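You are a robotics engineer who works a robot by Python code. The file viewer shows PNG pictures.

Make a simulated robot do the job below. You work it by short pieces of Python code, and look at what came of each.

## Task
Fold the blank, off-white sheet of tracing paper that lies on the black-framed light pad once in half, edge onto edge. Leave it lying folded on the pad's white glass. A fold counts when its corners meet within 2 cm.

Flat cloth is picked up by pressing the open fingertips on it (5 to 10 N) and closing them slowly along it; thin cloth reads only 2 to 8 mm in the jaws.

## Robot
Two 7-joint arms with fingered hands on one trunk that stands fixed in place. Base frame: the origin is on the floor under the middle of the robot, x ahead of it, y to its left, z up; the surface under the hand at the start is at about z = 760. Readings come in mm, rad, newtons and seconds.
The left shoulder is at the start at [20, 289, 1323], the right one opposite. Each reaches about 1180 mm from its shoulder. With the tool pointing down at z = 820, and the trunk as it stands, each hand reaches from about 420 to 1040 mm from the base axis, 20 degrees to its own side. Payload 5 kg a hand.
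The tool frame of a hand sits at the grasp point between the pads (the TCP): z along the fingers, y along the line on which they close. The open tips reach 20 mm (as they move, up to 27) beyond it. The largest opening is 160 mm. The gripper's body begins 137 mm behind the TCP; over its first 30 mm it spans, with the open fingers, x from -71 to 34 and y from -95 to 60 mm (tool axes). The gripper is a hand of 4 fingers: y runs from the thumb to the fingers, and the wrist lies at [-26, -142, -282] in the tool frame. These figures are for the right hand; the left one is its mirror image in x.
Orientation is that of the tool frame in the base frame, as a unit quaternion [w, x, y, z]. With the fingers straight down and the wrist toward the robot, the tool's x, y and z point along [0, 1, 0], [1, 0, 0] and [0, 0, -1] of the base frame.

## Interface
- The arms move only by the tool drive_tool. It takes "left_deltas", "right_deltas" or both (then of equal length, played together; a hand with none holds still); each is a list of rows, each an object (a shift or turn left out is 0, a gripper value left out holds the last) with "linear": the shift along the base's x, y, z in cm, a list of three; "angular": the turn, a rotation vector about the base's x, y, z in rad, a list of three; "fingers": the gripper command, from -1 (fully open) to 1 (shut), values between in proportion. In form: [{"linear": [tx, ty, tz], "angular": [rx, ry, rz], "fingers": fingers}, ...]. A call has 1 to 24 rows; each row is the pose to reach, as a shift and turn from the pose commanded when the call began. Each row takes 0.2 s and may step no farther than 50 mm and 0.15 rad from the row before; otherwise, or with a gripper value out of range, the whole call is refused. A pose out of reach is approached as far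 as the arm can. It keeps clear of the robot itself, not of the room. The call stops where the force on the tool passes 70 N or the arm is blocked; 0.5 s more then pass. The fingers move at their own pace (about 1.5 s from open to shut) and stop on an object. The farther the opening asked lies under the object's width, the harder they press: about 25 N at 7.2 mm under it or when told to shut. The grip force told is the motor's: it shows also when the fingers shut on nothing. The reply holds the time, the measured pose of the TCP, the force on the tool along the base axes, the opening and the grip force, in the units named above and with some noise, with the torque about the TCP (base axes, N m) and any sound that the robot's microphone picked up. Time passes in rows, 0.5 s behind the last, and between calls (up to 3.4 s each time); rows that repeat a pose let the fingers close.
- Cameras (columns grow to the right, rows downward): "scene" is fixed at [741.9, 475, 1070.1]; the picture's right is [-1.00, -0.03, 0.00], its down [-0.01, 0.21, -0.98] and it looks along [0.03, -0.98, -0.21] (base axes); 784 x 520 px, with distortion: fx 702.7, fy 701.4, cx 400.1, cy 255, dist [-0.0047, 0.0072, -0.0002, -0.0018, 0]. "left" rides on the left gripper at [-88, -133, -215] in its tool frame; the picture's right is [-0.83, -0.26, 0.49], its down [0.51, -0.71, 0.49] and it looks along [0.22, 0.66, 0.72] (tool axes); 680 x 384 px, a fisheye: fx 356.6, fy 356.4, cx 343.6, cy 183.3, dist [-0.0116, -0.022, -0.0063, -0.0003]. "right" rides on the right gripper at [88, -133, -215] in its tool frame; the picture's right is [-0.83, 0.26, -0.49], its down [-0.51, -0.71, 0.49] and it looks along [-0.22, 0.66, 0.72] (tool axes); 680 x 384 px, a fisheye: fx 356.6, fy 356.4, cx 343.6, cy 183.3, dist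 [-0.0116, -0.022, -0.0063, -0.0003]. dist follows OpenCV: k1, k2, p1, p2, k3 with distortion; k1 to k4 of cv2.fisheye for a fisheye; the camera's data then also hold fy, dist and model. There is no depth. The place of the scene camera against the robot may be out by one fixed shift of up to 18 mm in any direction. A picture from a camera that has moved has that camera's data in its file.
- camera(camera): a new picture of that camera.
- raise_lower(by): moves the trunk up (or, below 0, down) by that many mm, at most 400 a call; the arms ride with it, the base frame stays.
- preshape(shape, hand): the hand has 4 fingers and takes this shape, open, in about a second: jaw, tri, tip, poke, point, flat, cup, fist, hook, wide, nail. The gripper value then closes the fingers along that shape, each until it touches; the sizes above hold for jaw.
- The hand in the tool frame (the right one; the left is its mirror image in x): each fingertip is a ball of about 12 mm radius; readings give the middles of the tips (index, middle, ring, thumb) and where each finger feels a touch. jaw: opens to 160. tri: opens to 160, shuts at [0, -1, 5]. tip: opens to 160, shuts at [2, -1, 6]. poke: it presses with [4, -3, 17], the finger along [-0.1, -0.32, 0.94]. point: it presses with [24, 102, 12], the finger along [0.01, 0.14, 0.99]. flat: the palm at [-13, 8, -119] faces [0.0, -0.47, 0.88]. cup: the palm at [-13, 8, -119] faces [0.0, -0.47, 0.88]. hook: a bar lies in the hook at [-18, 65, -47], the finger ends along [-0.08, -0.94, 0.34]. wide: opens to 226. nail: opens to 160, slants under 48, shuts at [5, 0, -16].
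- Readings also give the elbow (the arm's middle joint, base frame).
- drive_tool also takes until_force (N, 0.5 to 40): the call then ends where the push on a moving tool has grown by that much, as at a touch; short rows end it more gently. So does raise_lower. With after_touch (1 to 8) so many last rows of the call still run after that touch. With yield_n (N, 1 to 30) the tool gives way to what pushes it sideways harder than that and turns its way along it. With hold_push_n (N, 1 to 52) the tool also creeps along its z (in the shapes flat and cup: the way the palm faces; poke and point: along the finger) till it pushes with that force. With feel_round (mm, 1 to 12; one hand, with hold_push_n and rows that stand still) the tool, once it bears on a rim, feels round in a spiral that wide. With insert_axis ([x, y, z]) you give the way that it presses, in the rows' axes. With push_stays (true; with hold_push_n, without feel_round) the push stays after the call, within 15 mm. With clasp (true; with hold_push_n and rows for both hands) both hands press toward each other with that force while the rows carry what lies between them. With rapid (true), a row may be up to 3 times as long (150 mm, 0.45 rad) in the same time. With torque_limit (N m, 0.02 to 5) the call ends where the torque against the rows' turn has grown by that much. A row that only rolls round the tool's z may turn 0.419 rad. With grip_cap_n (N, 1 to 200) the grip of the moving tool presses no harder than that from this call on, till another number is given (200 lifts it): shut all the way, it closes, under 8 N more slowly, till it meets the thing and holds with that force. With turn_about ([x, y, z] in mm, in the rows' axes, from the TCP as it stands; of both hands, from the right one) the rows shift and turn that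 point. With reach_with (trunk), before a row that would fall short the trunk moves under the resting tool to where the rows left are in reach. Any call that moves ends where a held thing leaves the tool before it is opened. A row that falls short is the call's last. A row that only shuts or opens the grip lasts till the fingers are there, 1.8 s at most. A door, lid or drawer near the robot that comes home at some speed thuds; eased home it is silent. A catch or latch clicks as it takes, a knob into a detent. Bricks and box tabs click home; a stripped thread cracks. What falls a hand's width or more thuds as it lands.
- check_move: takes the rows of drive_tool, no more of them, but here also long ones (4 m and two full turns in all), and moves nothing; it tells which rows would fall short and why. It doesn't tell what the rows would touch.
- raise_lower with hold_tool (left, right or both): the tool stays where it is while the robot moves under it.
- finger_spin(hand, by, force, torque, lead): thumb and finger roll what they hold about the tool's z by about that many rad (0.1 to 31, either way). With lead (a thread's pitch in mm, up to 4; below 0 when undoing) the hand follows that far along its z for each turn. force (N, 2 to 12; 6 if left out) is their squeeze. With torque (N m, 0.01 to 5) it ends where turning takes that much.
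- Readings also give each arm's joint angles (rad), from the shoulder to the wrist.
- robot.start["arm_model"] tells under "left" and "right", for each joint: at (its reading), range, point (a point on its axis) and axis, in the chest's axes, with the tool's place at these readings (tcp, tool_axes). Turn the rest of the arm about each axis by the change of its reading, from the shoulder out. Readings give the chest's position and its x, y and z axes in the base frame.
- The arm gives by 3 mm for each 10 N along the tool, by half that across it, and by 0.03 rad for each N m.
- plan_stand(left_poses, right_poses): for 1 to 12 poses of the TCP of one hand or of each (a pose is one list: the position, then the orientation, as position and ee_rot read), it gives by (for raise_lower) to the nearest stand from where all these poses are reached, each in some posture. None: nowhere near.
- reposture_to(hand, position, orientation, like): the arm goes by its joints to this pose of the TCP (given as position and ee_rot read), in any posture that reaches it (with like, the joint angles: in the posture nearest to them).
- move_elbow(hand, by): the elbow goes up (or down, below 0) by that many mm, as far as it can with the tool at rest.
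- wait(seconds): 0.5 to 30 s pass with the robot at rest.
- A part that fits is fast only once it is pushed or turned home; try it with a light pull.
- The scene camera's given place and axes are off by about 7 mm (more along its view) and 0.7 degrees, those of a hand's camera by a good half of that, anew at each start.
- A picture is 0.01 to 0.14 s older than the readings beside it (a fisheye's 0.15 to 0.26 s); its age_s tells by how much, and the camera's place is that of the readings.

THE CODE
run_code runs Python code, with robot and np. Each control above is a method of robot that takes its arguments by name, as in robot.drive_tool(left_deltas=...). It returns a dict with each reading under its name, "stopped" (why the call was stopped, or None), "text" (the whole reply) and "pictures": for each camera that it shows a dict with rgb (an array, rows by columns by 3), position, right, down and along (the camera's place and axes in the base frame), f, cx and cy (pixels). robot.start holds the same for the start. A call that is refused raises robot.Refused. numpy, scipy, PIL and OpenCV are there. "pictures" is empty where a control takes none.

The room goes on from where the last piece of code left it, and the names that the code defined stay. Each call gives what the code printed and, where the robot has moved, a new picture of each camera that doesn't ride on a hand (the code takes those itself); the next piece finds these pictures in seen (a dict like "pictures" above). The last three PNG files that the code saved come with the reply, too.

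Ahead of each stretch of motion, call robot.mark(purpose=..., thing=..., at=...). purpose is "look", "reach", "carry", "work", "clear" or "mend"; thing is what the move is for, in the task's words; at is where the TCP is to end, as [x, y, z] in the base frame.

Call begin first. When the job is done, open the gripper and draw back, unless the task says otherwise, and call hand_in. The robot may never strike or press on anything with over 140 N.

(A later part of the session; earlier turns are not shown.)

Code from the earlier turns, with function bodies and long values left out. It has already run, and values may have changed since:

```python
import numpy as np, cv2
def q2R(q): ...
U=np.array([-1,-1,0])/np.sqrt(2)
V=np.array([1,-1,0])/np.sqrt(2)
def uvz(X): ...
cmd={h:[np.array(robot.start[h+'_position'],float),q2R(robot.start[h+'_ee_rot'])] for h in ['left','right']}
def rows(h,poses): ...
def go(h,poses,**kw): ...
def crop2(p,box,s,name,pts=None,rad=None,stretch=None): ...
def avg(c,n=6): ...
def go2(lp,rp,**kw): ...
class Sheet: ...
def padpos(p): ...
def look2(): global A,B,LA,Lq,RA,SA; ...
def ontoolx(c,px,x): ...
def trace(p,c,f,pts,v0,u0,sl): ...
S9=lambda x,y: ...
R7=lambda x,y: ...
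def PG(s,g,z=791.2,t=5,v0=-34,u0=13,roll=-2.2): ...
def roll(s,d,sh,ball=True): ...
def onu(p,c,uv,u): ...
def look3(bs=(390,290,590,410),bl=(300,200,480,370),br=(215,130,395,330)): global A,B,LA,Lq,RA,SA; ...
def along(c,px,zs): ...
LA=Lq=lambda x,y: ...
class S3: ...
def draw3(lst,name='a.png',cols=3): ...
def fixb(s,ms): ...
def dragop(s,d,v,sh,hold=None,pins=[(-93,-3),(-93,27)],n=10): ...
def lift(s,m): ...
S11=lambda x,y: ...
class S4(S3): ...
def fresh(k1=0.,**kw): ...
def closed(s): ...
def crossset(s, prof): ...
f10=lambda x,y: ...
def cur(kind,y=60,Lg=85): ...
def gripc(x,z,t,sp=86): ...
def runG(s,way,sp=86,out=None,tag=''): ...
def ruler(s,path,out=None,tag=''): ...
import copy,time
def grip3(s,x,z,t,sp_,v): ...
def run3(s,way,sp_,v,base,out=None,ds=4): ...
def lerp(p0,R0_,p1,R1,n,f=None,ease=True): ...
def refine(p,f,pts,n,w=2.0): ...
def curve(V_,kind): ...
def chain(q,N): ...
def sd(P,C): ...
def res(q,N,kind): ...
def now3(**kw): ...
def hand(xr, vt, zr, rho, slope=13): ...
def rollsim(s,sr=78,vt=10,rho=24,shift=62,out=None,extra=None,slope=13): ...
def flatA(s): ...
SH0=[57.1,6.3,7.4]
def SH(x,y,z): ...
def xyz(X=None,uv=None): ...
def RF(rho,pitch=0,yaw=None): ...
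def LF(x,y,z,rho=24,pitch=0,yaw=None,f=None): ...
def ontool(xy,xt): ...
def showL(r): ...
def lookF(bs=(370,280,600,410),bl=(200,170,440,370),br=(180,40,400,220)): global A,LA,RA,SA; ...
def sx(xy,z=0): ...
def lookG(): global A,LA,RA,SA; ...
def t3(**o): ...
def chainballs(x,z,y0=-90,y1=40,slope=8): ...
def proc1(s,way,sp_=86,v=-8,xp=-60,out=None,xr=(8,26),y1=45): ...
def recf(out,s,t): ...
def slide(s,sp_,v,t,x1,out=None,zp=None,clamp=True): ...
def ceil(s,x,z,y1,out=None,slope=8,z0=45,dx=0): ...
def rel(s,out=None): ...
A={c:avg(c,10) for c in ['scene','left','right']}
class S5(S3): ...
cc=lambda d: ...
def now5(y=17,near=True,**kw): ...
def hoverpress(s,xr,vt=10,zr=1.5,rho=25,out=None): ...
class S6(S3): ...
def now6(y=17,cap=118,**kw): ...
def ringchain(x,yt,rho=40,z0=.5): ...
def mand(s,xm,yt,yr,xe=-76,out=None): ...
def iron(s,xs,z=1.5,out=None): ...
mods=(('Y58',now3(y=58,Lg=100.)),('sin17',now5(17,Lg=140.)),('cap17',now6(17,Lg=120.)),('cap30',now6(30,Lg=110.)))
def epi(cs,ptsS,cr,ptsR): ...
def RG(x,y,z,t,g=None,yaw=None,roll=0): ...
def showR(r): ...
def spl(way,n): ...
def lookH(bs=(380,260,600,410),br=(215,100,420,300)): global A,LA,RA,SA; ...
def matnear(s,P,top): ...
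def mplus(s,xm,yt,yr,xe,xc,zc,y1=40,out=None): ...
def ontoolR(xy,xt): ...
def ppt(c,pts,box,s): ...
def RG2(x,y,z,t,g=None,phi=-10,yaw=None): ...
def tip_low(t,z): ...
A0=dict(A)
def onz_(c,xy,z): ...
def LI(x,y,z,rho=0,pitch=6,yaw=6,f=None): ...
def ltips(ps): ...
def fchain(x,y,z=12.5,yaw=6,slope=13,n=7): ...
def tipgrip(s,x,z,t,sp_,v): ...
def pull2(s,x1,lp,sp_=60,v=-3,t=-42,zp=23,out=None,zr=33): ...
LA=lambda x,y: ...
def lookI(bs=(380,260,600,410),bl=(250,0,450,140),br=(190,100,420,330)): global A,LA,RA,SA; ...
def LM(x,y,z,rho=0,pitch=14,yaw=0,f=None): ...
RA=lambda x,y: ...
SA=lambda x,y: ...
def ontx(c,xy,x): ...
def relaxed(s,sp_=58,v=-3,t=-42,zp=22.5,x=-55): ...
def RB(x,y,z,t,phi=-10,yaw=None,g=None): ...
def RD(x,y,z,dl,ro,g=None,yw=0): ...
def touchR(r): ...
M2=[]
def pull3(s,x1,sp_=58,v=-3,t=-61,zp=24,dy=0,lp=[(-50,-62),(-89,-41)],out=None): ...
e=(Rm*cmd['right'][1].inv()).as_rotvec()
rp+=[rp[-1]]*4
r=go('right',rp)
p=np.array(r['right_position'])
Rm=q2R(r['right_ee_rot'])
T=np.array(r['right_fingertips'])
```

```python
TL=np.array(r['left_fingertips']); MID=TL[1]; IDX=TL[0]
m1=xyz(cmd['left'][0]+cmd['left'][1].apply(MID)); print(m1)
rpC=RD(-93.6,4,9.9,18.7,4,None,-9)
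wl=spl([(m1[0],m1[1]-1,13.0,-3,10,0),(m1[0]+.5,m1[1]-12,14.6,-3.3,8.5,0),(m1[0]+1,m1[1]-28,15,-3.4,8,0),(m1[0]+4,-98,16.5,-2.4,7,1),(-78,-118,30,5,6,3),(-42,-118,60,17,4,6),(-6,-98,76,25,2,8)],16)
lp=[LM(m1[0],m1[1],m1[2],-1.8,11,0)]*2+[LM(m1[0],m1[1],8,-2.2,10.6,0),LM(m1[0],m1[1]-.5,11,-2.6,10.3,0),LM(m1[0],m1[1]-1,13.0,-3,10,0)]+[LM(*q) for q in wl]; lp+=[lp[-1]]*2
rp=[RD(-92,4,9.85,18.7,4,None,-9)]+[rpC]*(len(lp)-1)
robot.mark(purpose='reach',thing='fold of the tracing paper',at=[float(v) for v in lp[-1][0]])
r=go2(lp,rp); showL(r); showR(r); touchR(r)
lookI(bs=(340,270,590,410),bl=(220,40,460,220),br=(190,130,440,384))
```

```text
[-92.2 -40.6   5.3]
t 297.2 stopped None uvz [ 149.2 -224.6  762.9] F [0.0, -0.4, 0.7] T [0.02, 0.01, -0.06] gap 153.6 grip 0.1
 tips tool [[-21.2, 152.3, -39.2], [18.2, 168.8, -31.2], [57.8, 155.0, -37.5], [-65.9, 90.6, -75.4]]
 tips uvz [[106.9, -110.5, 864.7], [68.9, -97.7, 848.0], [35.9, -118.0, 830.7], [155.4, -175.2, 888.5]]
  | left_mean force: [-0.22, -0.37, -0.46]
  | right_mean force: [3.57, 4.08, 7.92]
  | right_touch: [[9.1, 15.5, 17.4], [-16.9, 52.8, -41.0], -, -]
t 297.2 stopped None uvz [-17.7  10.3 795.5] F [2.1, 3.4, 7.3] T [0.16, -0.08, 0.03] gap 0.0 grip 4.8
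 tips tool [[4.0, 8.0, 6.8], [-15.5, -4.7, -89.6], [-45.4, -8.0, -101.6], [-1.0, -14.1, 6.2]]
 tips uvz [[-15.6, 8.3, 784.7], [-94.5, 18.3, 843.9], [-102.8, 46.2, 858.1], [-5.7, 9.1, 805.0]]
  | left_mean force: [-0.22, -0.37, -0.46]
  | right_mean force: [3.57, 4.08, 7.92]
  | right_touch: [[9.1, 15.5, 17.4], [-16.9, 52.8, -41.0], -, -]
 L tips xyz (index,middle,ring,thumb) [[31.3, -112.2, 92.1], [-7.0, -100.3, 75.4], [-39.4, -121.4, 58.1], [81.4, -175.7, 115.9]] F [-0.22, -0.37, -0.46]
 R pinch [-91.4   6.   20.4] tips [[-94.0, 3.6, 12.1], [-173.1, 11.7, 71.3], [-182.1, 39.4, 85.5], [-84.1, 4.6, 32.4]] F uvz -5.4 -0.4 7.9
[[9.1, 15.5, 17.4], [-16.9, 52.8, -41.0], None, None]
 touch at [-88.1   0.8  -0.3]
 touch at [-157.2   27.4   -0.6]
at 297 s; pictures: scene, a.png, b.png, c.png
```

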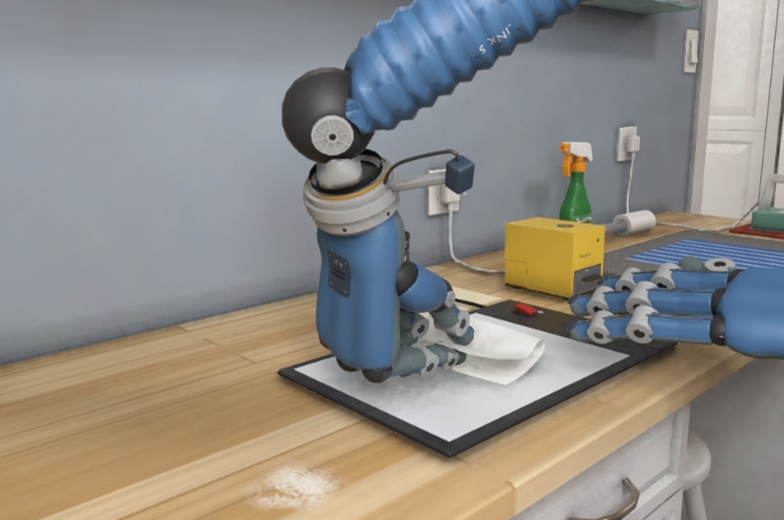

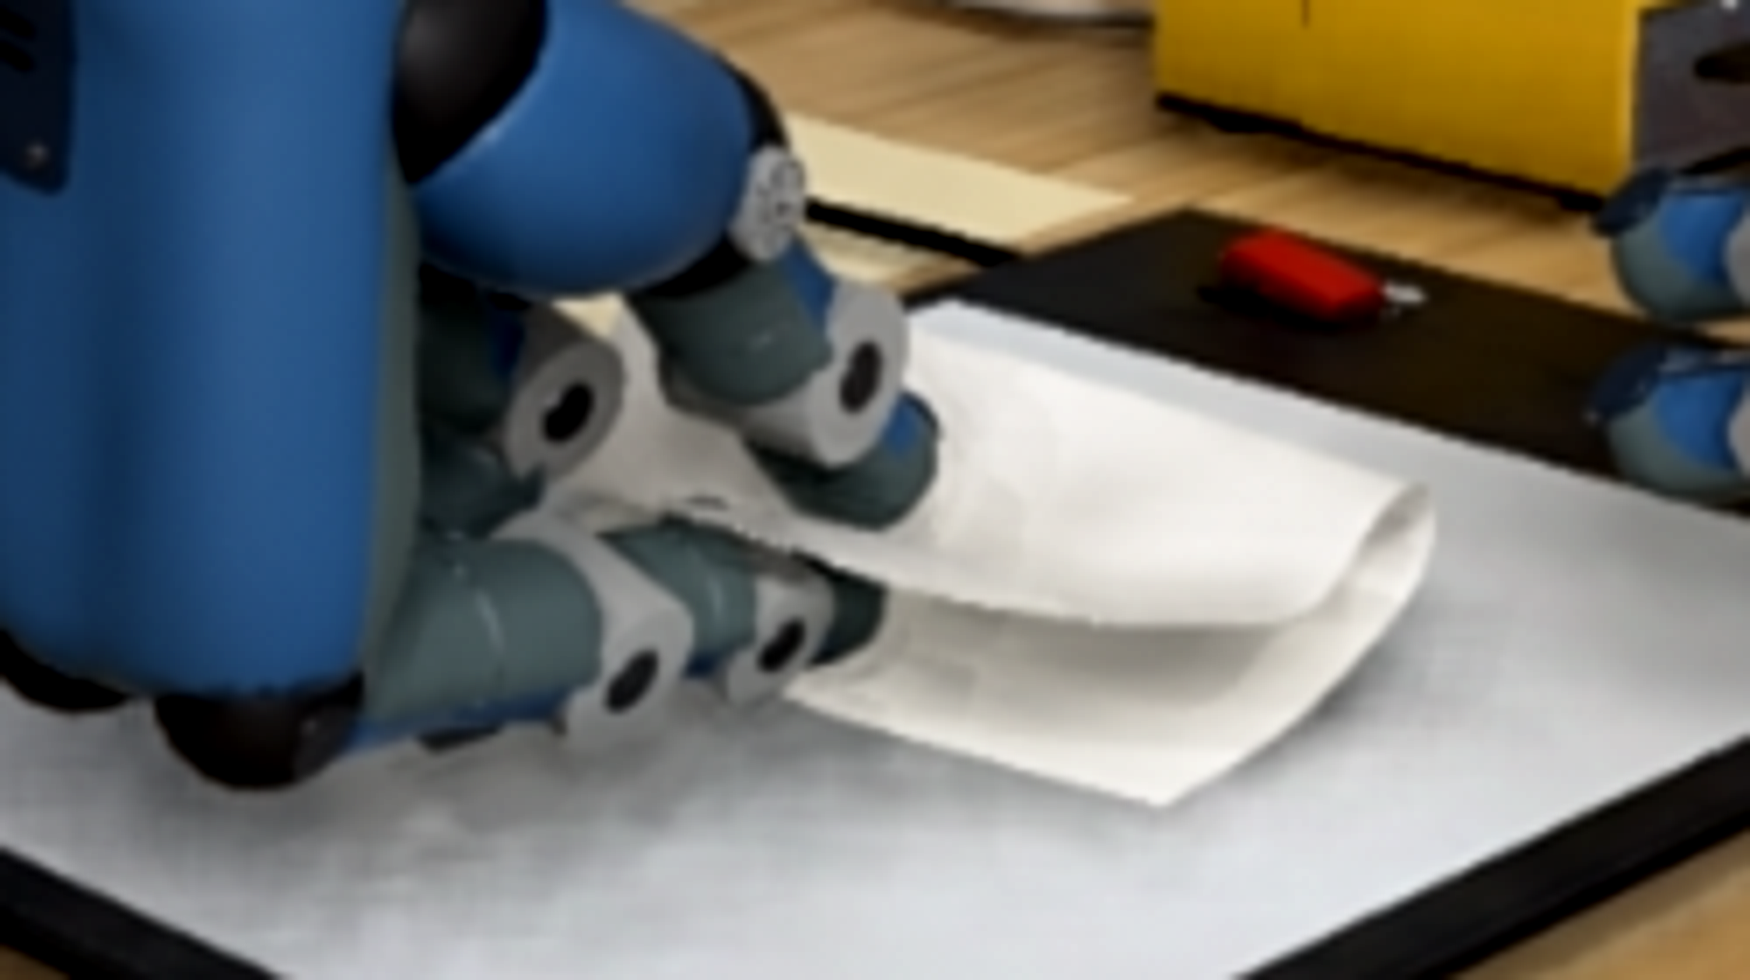

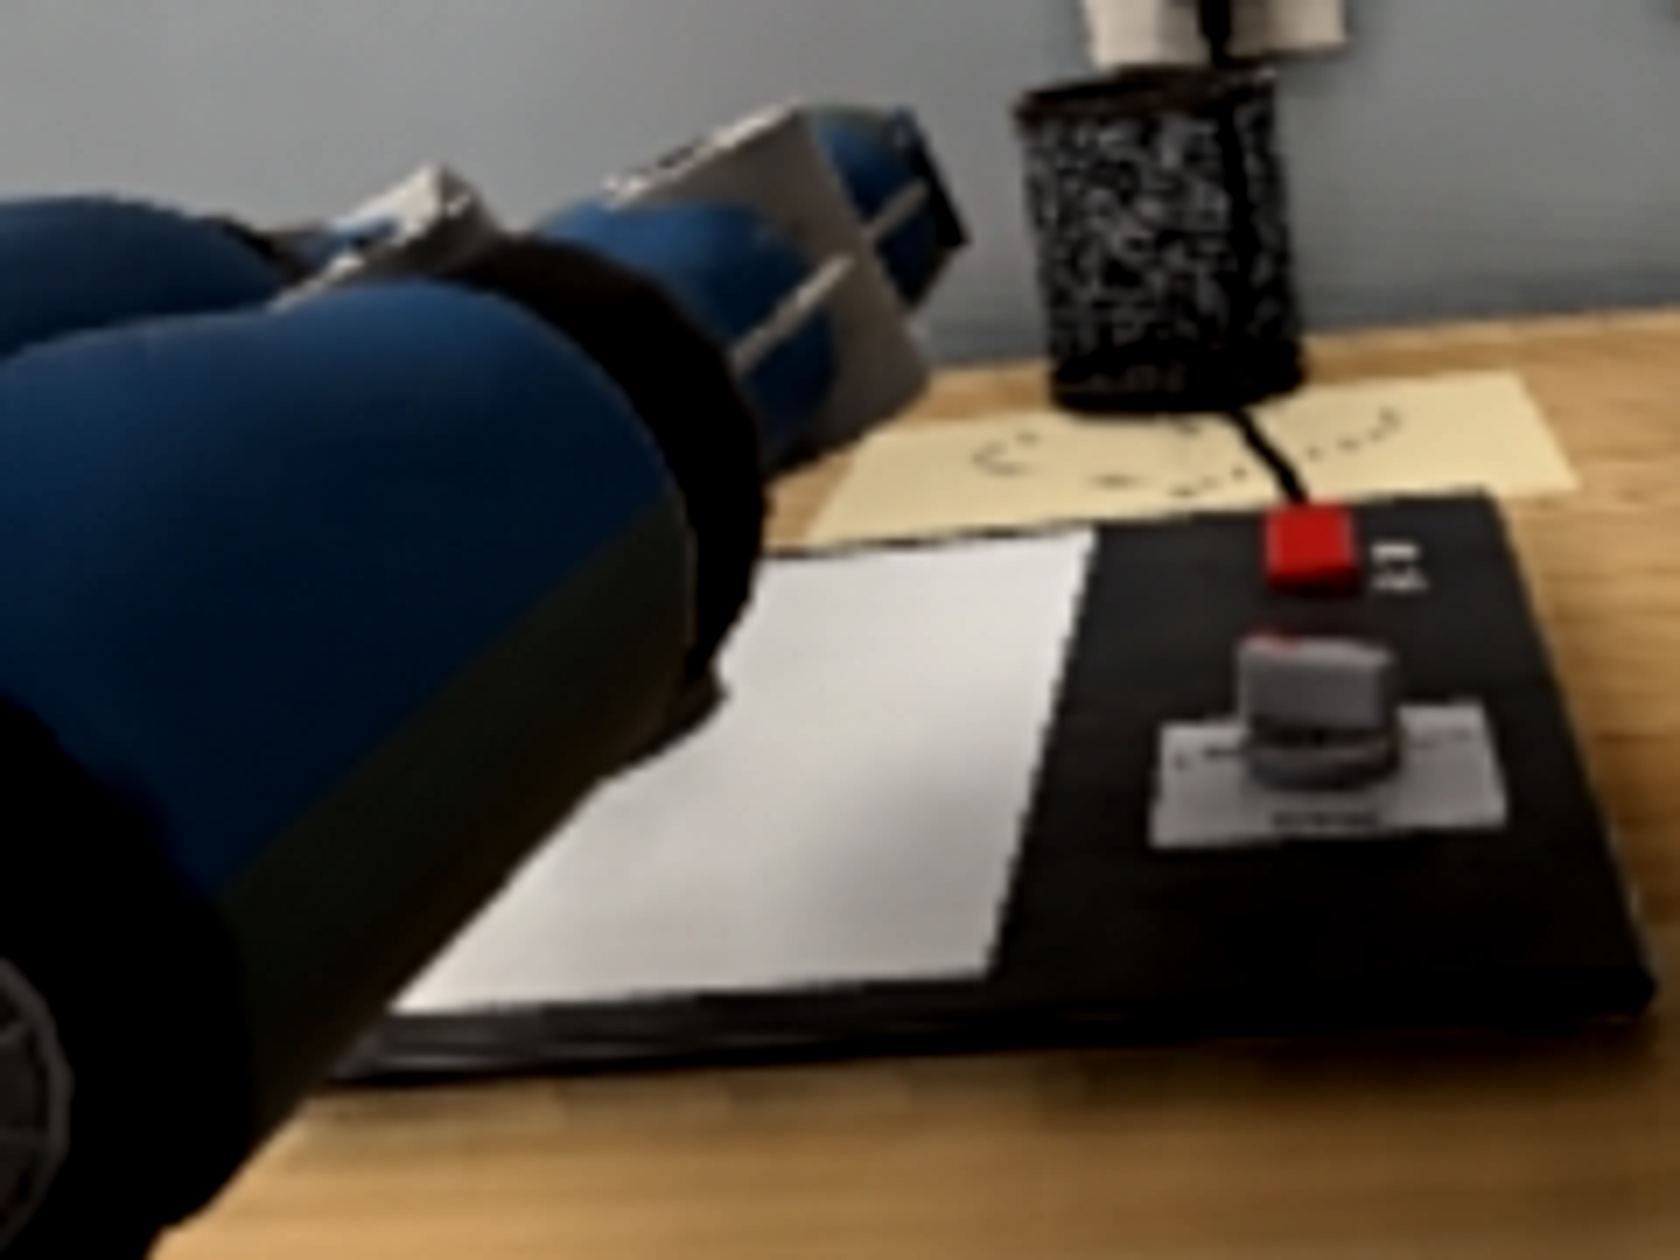

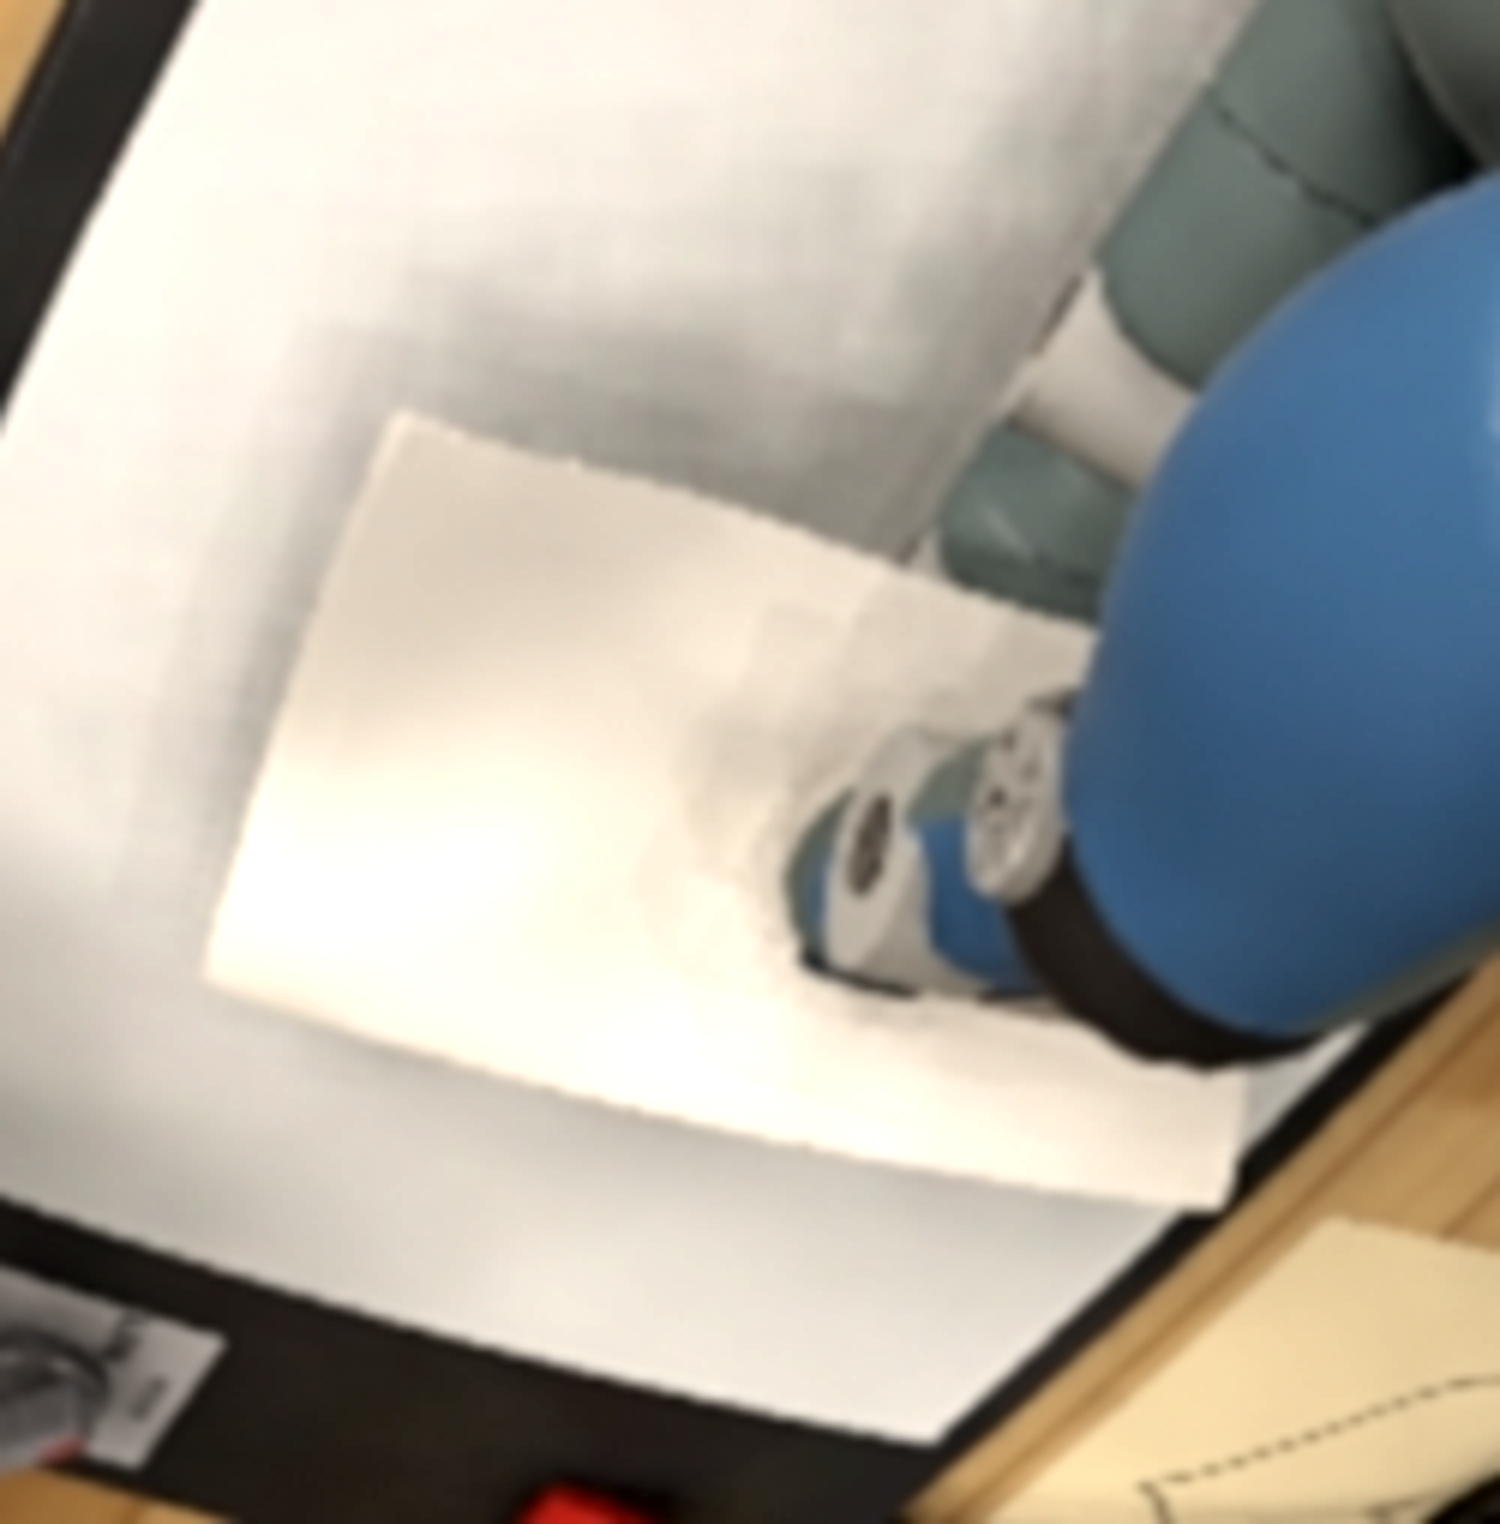

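```python
def shift(a,b,box):
    x0,y0,x1,y1=box; ga=a['rgb'].astype(np.float32).mean(2)[y0:y1,x0:x1]; gb=b['rgb'].astype(np.float32).mean(2)[y0:y1,x0:x1]
    w=np.eye(2,3,dtype=np.float32); _,w=cv2.findTransformECC(ga,gb,w,cv2.MOTION_TRANSLATION,(3,100,1e-5),None,3); return w[:,2].round(2)
def padmove(): print('pad px: near corner',shift(A0['scene'],A['scene'],(420,425,480,470)),'left corner',shift(A0['scene'],A['scene'],(268,360,305,390)),'switch',shift(A0['scene'],A['scene'],(508,299,542,319)),'ref',shift(A0['scene'],A['scene'],(560,140,600,215)))
padmove()
print('bot corner',sx((1165,805),2),sx((1165,805),4),t3(scene=(1165,805),right=(397,412)))
print('flap corner',t3(scene=(1105,625),right=(418,415)))
print('apex near',t3(scene=(1420,485),right=(205,968)))
print('fold top'); epi('scene',[(915,335),(1050,372),(1200,415),(1420,483)],'right',[(215,975),(400,1042),(600,1102),(800,1148),(1000,1180),(1220,1208)])
print('flap side'); epi('scene',[(1105,625),(1200,626),(1290,618),(1335,585),(1370,525),(1415,487)],'right',[(365,500),(325,595),(285,710),(250,810),(222,905)])
print('bottom edge',[sx(q,2).tolist() for q in [(790,695),(900,737),(1030,773)]],'bottom side',[sx(q,3).tolist() for q in [(1250,753),(1320,700)]])
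for z in (36,40,44): print('far apex',z,onz_('right',(1222,1208),z))
```

```text
pad px: near corner [0.14 0.  ] left corner [0.09 0.05] switch [-0.43 -0.15] ref [ 0.04 -0.01]
bot corner [-99.7 -73.9   2. ] [-103.5  -76.9    4. ] (array([-99.5, -72.9,   1.5]), [0.7, 0.7])
flap corner (array([-120.6,  -78.3,   37.2]), [0.2, 0.2])
apex near (array([-30.3, -66.8,  33.4]), [1.0, 1.0])
fold top
(215, 975) [[-33.5, -65.3, 36.0]]
(400, 1042) [[-33.9, -39.6, 36.6]]
(600, 1102) [[-36.0, -11.4, 37.6]]
(800, 1148) [[-40.0, 17.1, 39.0]]
(1000, 1180) []
(1220, 1208) []
flap side
(365, 500) [[-106.4, -77.5, 33.2]]
(325, 595) [[-89.3, -74.9, 27.9]]
(285, 710) [[-67.2, -70.9, 22.2]]
(250, 810) [[-51.7, -68.9, 24.2]]
(222, 905) [[-41.5, -67.9, 31.6]]
bottom edge [[-108.2, -5.0, 2.0], [-108.5, -28.8, 2.0], [-105.0, -52.0, 2.0]] bottom side [[-76.4, -71.5, 3.0], [-51.1, -65.5, 3.0]]
far apex 36 [-47.9  88.1  36. ]
far apex 40 [-51.6  83.7  40. ]
far apex 44 [-55.4  79.3  44. ]
at 297 s; pictures: none, as the robot has not moved
```

```python
t0=time.time()
def prof2(s,v=0): return [s.at((q,v))[[0,2]].round(0).astype(int).tolist() for q in (-66.3,-49.7,-33.2,-16.6,0,16.6,33.2,49.7)]
def rr(s): return ' '.join('%d:%s'%(k,s.rests(k)[::4]) for k in (-3,-2,-1,0,1,2))
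M3=[]
for nm,m in [('cap22',M2[1][1]),('cap30',M2[2][1]),('cap40',None),('Y58',None)]:
    if m is None:
        m=now6(y=40,cap=122) if nm=='cap40' else copy.deepcopy(mods[0][1]); m.X[:,0]-=m.at((-99.4,0))[0]+99.5
    s=copy.deepcopy(m); pull3(s,-83,sp_=57,v=0,zp=22.5); 
    p_,s.balls=tipgrip(s,-83,22.5,-61,57,0)
    s2=copy.deepcopy(m); s2.rest=s.rest.copy(); pull3(s2,-80,sp_=57,v=0,zp=22.5); M3.append((nm,s2))
    print(nm,prof2(s2),rr(s2))
nm,s=M3[1]; s=copy.deepcopy(s); gb=s.balls[:2]
for zz in np.linspace(40,3,9):
    xx=-33-8*(zz-3)/37; s.balls=gb+chainballs(xx,zz,y1=40,slope=8); s.step(30); print('finger %.0f %.0f'%(xx,zz),prof2(s,35))
print(time.time()-t0)
```

```text
cap22 [[-68, 0], [-52, 2], [-37, 8], [-29, 23], [-26, 39], [-42, 33], [-57, 27], [-73, 22]] -3:[4, 0, 0] -2:[23, 23, 21] -1:[8, 8, 8] 0:[120, 120, 120] 1:[0, 0, 0] 2:[0, 0, 0]
cap30 [[-69, 0], [-53, 4], [-39, 12], [-30, 26], [-27, 43], [-42, 36], [-57, 28], [-72, 22]] -3:[0, 0, 0] -2:[12, 1, 0] -1:[8, 8, 8] 0:[118, 118, 118] 1:[0, 0, 0] 2:[0, 0, 0]
cap40 [[-69, 0], [-53, 4], [-39, 13], [-30, 26], [-27, 43], [-42, 36], [-57, 28], [-72, 22]] -3:[0, 0, 0] -2:[0, 0, 0] -1:[8, 8, 8] 0:[122, 122, 122] 1:[0, 0, 0] 2:[0, 0, 0]
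Y58 [[-69, 0], [-53, 4], [-40, 14], [-30, 28], [-28, 44], [-43, 37], [-58, 29], [-72, 22]] -3:[0, 0, 0] -2:[0, 0, 0] -1:[10, 10, 10] 0:[118, 118, 118] 1:[56, 0, 0] 2:[-15, 0, 0]
finger -41 40 [[-69, 0], [-53, 3], [-39, 12], [-30, 26], [-27, 42], [-42, 35], [-57, 28], [-72, 22]]
finger -40 35 [[-69, 0], [-53, 3], [-39, 11], [-29, 24], [-26, 41], [-42, 34], [-57, 28], [-72, 21]]
finger -39 31 [[-69, 0], [-52, 1], [-37, 7], [-27, 20], [-25, 37], [-40, 30], [-56, 25], [-72, 20]]
finger -38 26 [[-68, 0], [-51, 0], [-36, 4], [-25, 17], [-23, 33], [-38, 27], [-54, 23], [-70, 20]]
finger -37 22 [[-68, 0], [-51, 0], [-35, 1], [-22, 12], [-22, 28], [-37, 22], [-54, 20], [-70, 18]]
finger -36 17 [[-68, 0], [-51, 0], [-35, 0], [-20, 7], [-21, 23], [-37, 17], [-53, 17], [-70, 17]]
finger -35 12 [[-67, 0], [-51, 0], [-34, 0], [-18, 2], [-21, 18], [-37, 13], [-53, 14], [-70, 16]]
finger -34 8 [[-65, 0], [-49, 0], [-32, 0], [-16, 0], [-20, 16], [-35, 9], [-51, 11], [-67, 15]]
finger -33 3 [[-60, 0], [-44, 0], [-28, 0], [-12, -1], [-21, 13], [-35, 4], [-51, 7], [-65, 12]]
7.265442848205566
at 297 s; pictures: none, as the robot has not moved
```

```python
SH_old=list(SH0)
q=uvz(SH(-9.8,13.1,0)); SH0[:]=[float(q[0]),float(q[1]),SH_old[2]+7]; print(SH0)
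RING=TL[2].copy()
r0=xyz(cmd['left'][0]+cmd['left'][1].apply(RING)); print(r0); showR(r)
wl=spl([list(r0)+[25,2,8],(-42,-60,61,25,1.5,6.5),(-41,0,60,25,1,SH0[2]),(-42,20,54,25,0.5,SH0[2])],9)
lp=[LF(*q) for q in wl]; lp+=[lp[-1]]*2
print(ltips(lp[-1])); print(robot.check_move(left_deltas=rows('left',lp+[LF(-37,20,16,25,.5)]))['text'])
r=go('left',lp); showL(r); showR(r)
lookI(bs=(400,260,620,400),bl=(220,60,460,240),br=(150,170,440,384))
```

```text
[68.8, 15.7, 5.6]
[ -43.8 -127.7   57.5]
 R pinch [-81.8   2.9  20.4] tips [[-84.7, 0.9, 12.1], [-162.3, 18.5, 71.3], [-167.8, 47.1, 85.5], [-74.8, 0.7, 32.4]] F uvz -5.4 -0.4 7.9
[[29.1, 17.5, 87.8], [-7.3, 35.2, 72.9], [-42.0, 20.0, 54.0], [68.8, -54.2, 109.7]]
every row is in reach
left fingertips at the last pose, as now bent (base frame): [[644.0, -372.0, 823.0], [681.0, -355.0, 806.0], [691.0, -319.0, 790.0], [563.0, -357.0, 844.0]]
t 300.4 stopped None uvz [133.5 -80.2 755.6] F [0.4, 0.2, -0.6] T [-0.05, -0.01, 0.01] gap 153.6 grip 0.0
 tips tool [[-21.2, 152.3, -39.2], [18.2, 168.8, -31.2], [57.8, 155.0, -37.5], [-65.9, 90.6, -75.4]]
 tips uvz [[95.7, 33.2, 860.0], [58.1, 47.7, 843.8], [24.4, 28.9, 826.1], [141.9, -33.8, 882.2]]
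  | left_mean force: [0.3, -0.05, 0.07]
  | right_mean force: [-1.81, 1.57, 6.56]
  | right_touch: [[9.1, 16.3, 14.3], [-16.6, 53.9, -40.8], -, -]
 L tips xyz (index,middle,ring,thumb) [[28.5, 14.8, 87.4], [-7.5, 32.9, 71.2], [-42.9, 17.5, 53.5], [67.9, -56.4, 109.6]] F [0.3, -0.05, 0.07]
 R pinch [-82.    3.3  20.4] tips [[-84.9, 1.2, 12.1], [-162.3, 18.8, 71.4], [-168.0, 47.4, 85.5], [-74.9, 1.1, 32.4]] F uvz 0.2 -2.4 6.6
at 300 s; pictures: scene, a.png, b.png, c.png
```

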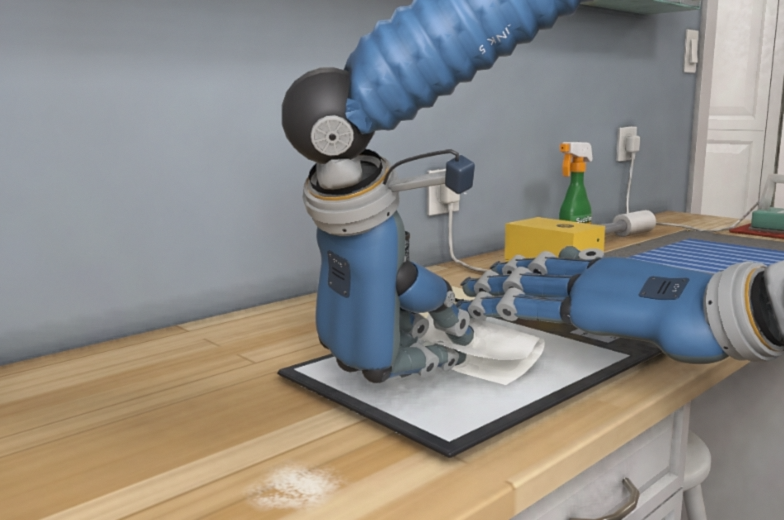

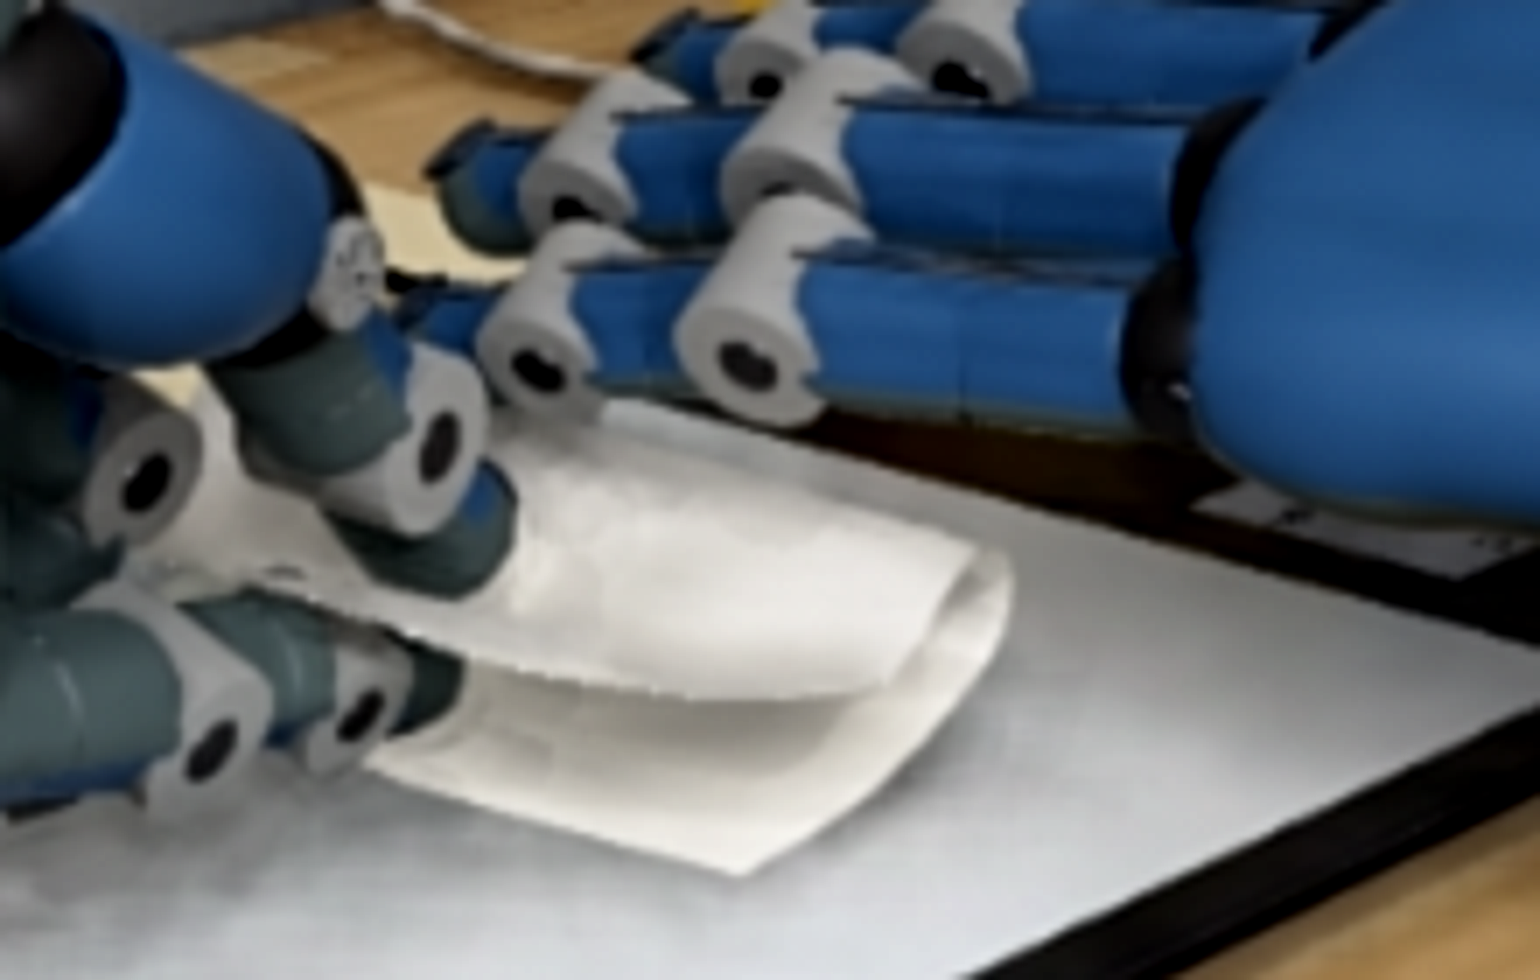

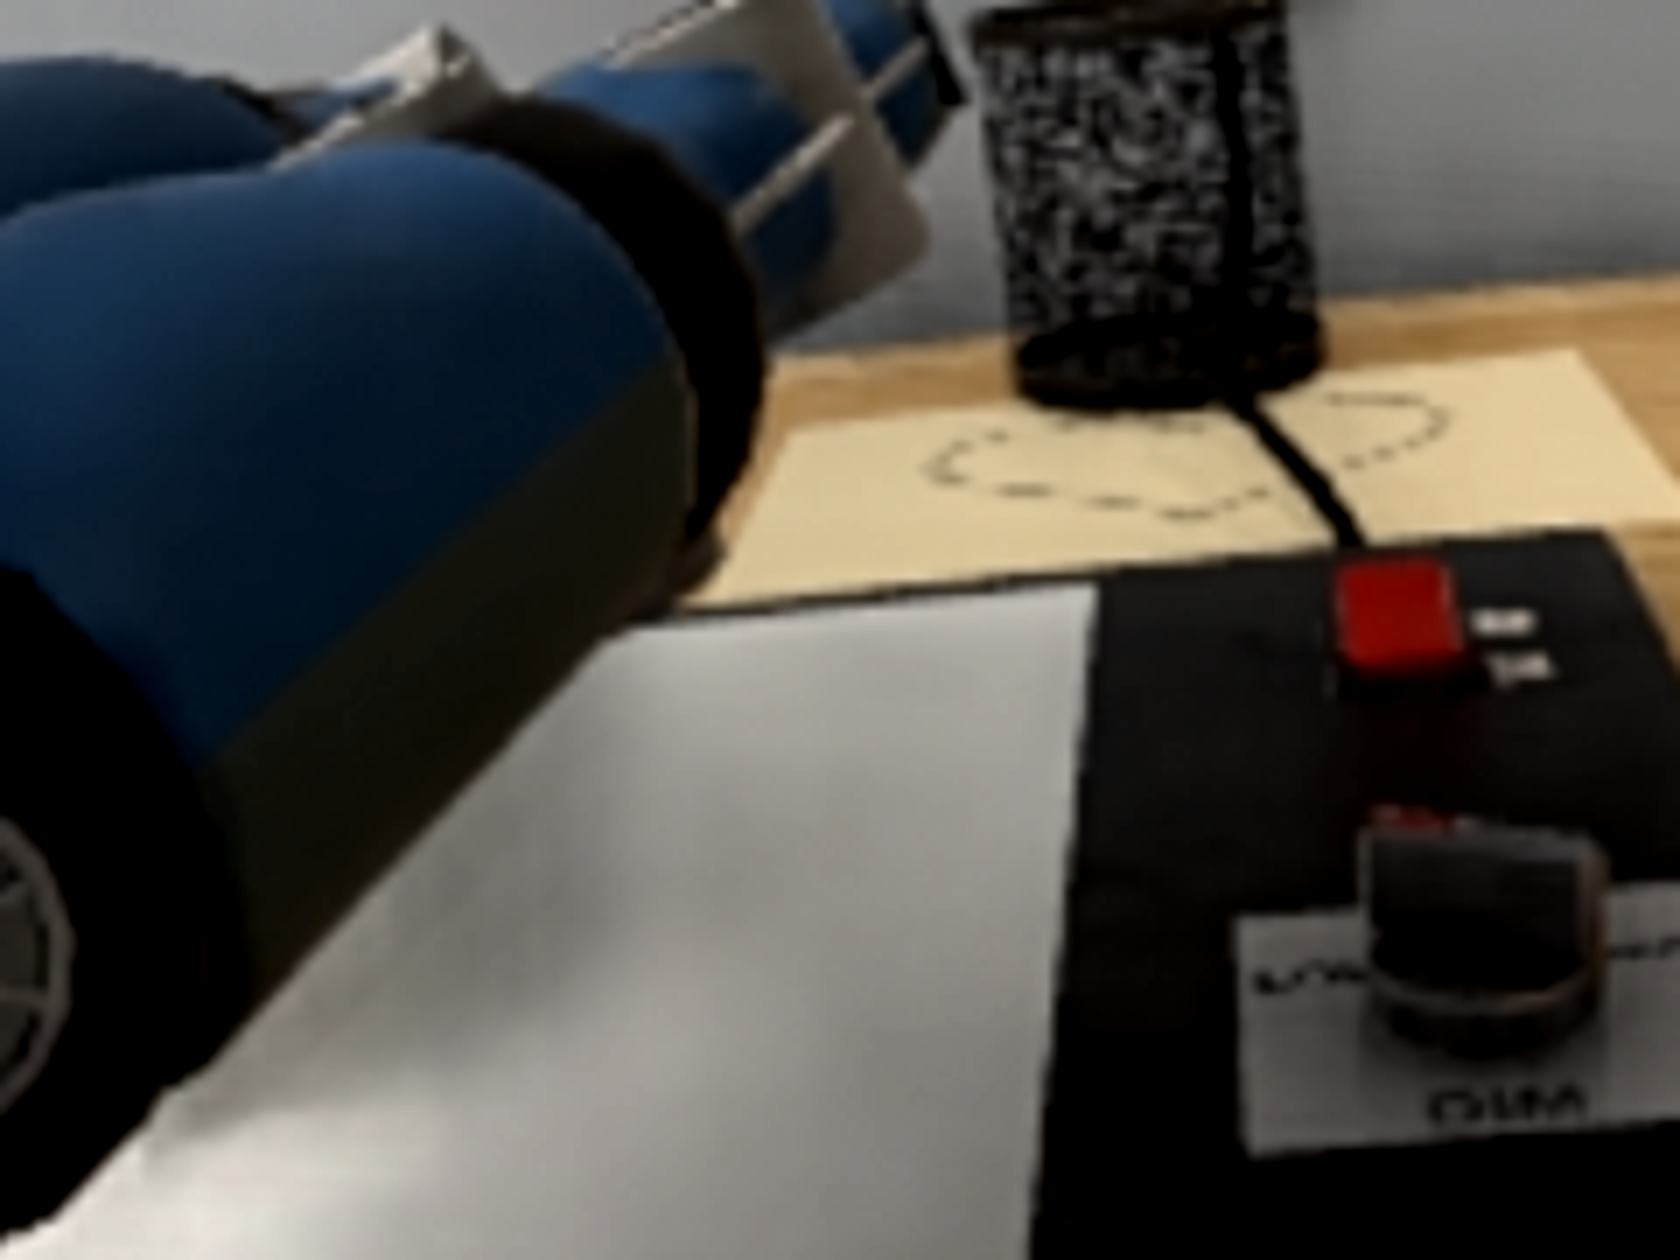

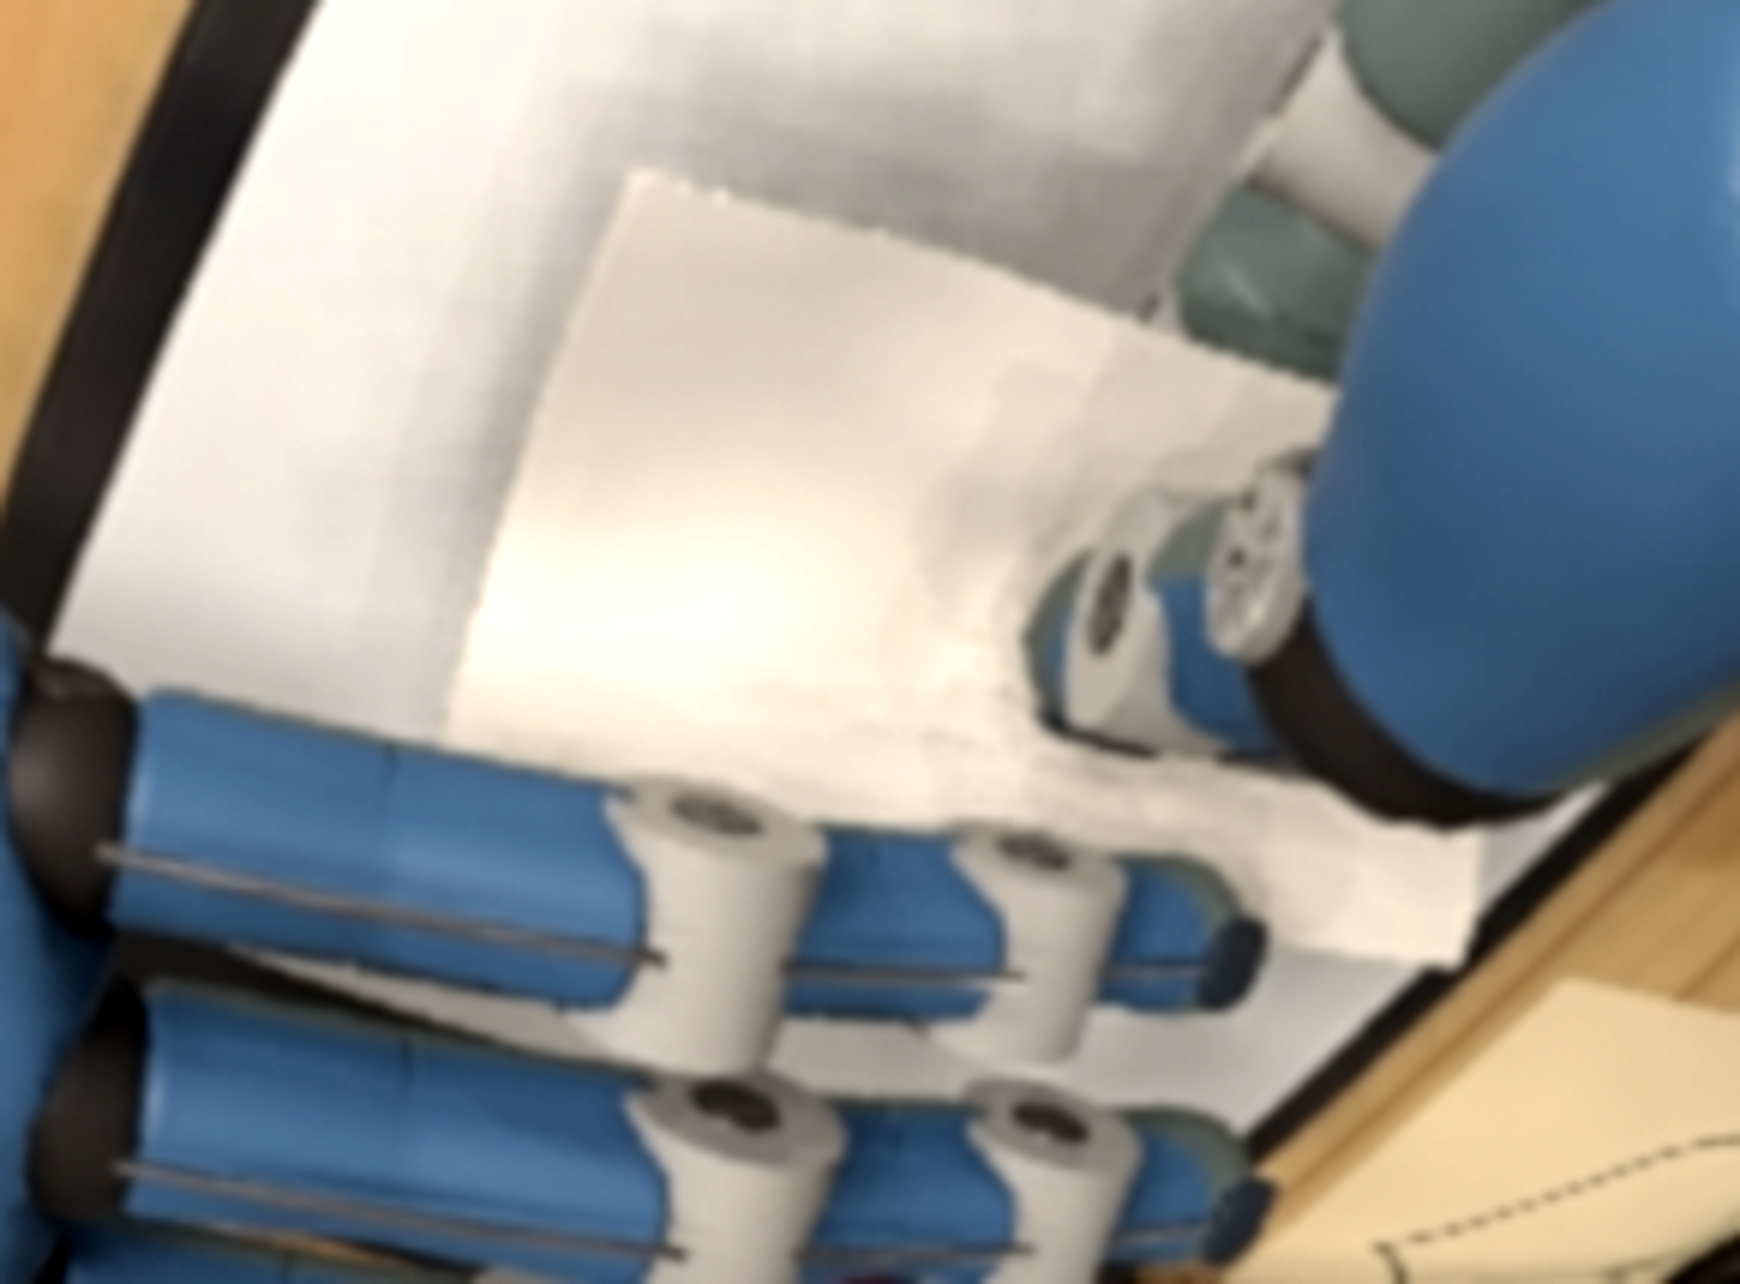

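```python
print('DIP',t3(scene=(540,370),right=(1035,852)),'PIP',t3(scene=(748,367),right=(718,813)),'MCP',t3(scene=(1180,345),right=(72,795)))
crop2(A['scene'],(540,230,784,400),6,'a.png')
```

```text
DIP (array([-59.8,  -9.1,  58.4]), [0.5, 0.5]) PIP (array([-63.7, -50.3,  67.6]), [0.7, 0.7]) MCP (array([ -53.6, -118.1,   81.6]), [0.6, 0.6])
at 300 s; pictures: a.png
```

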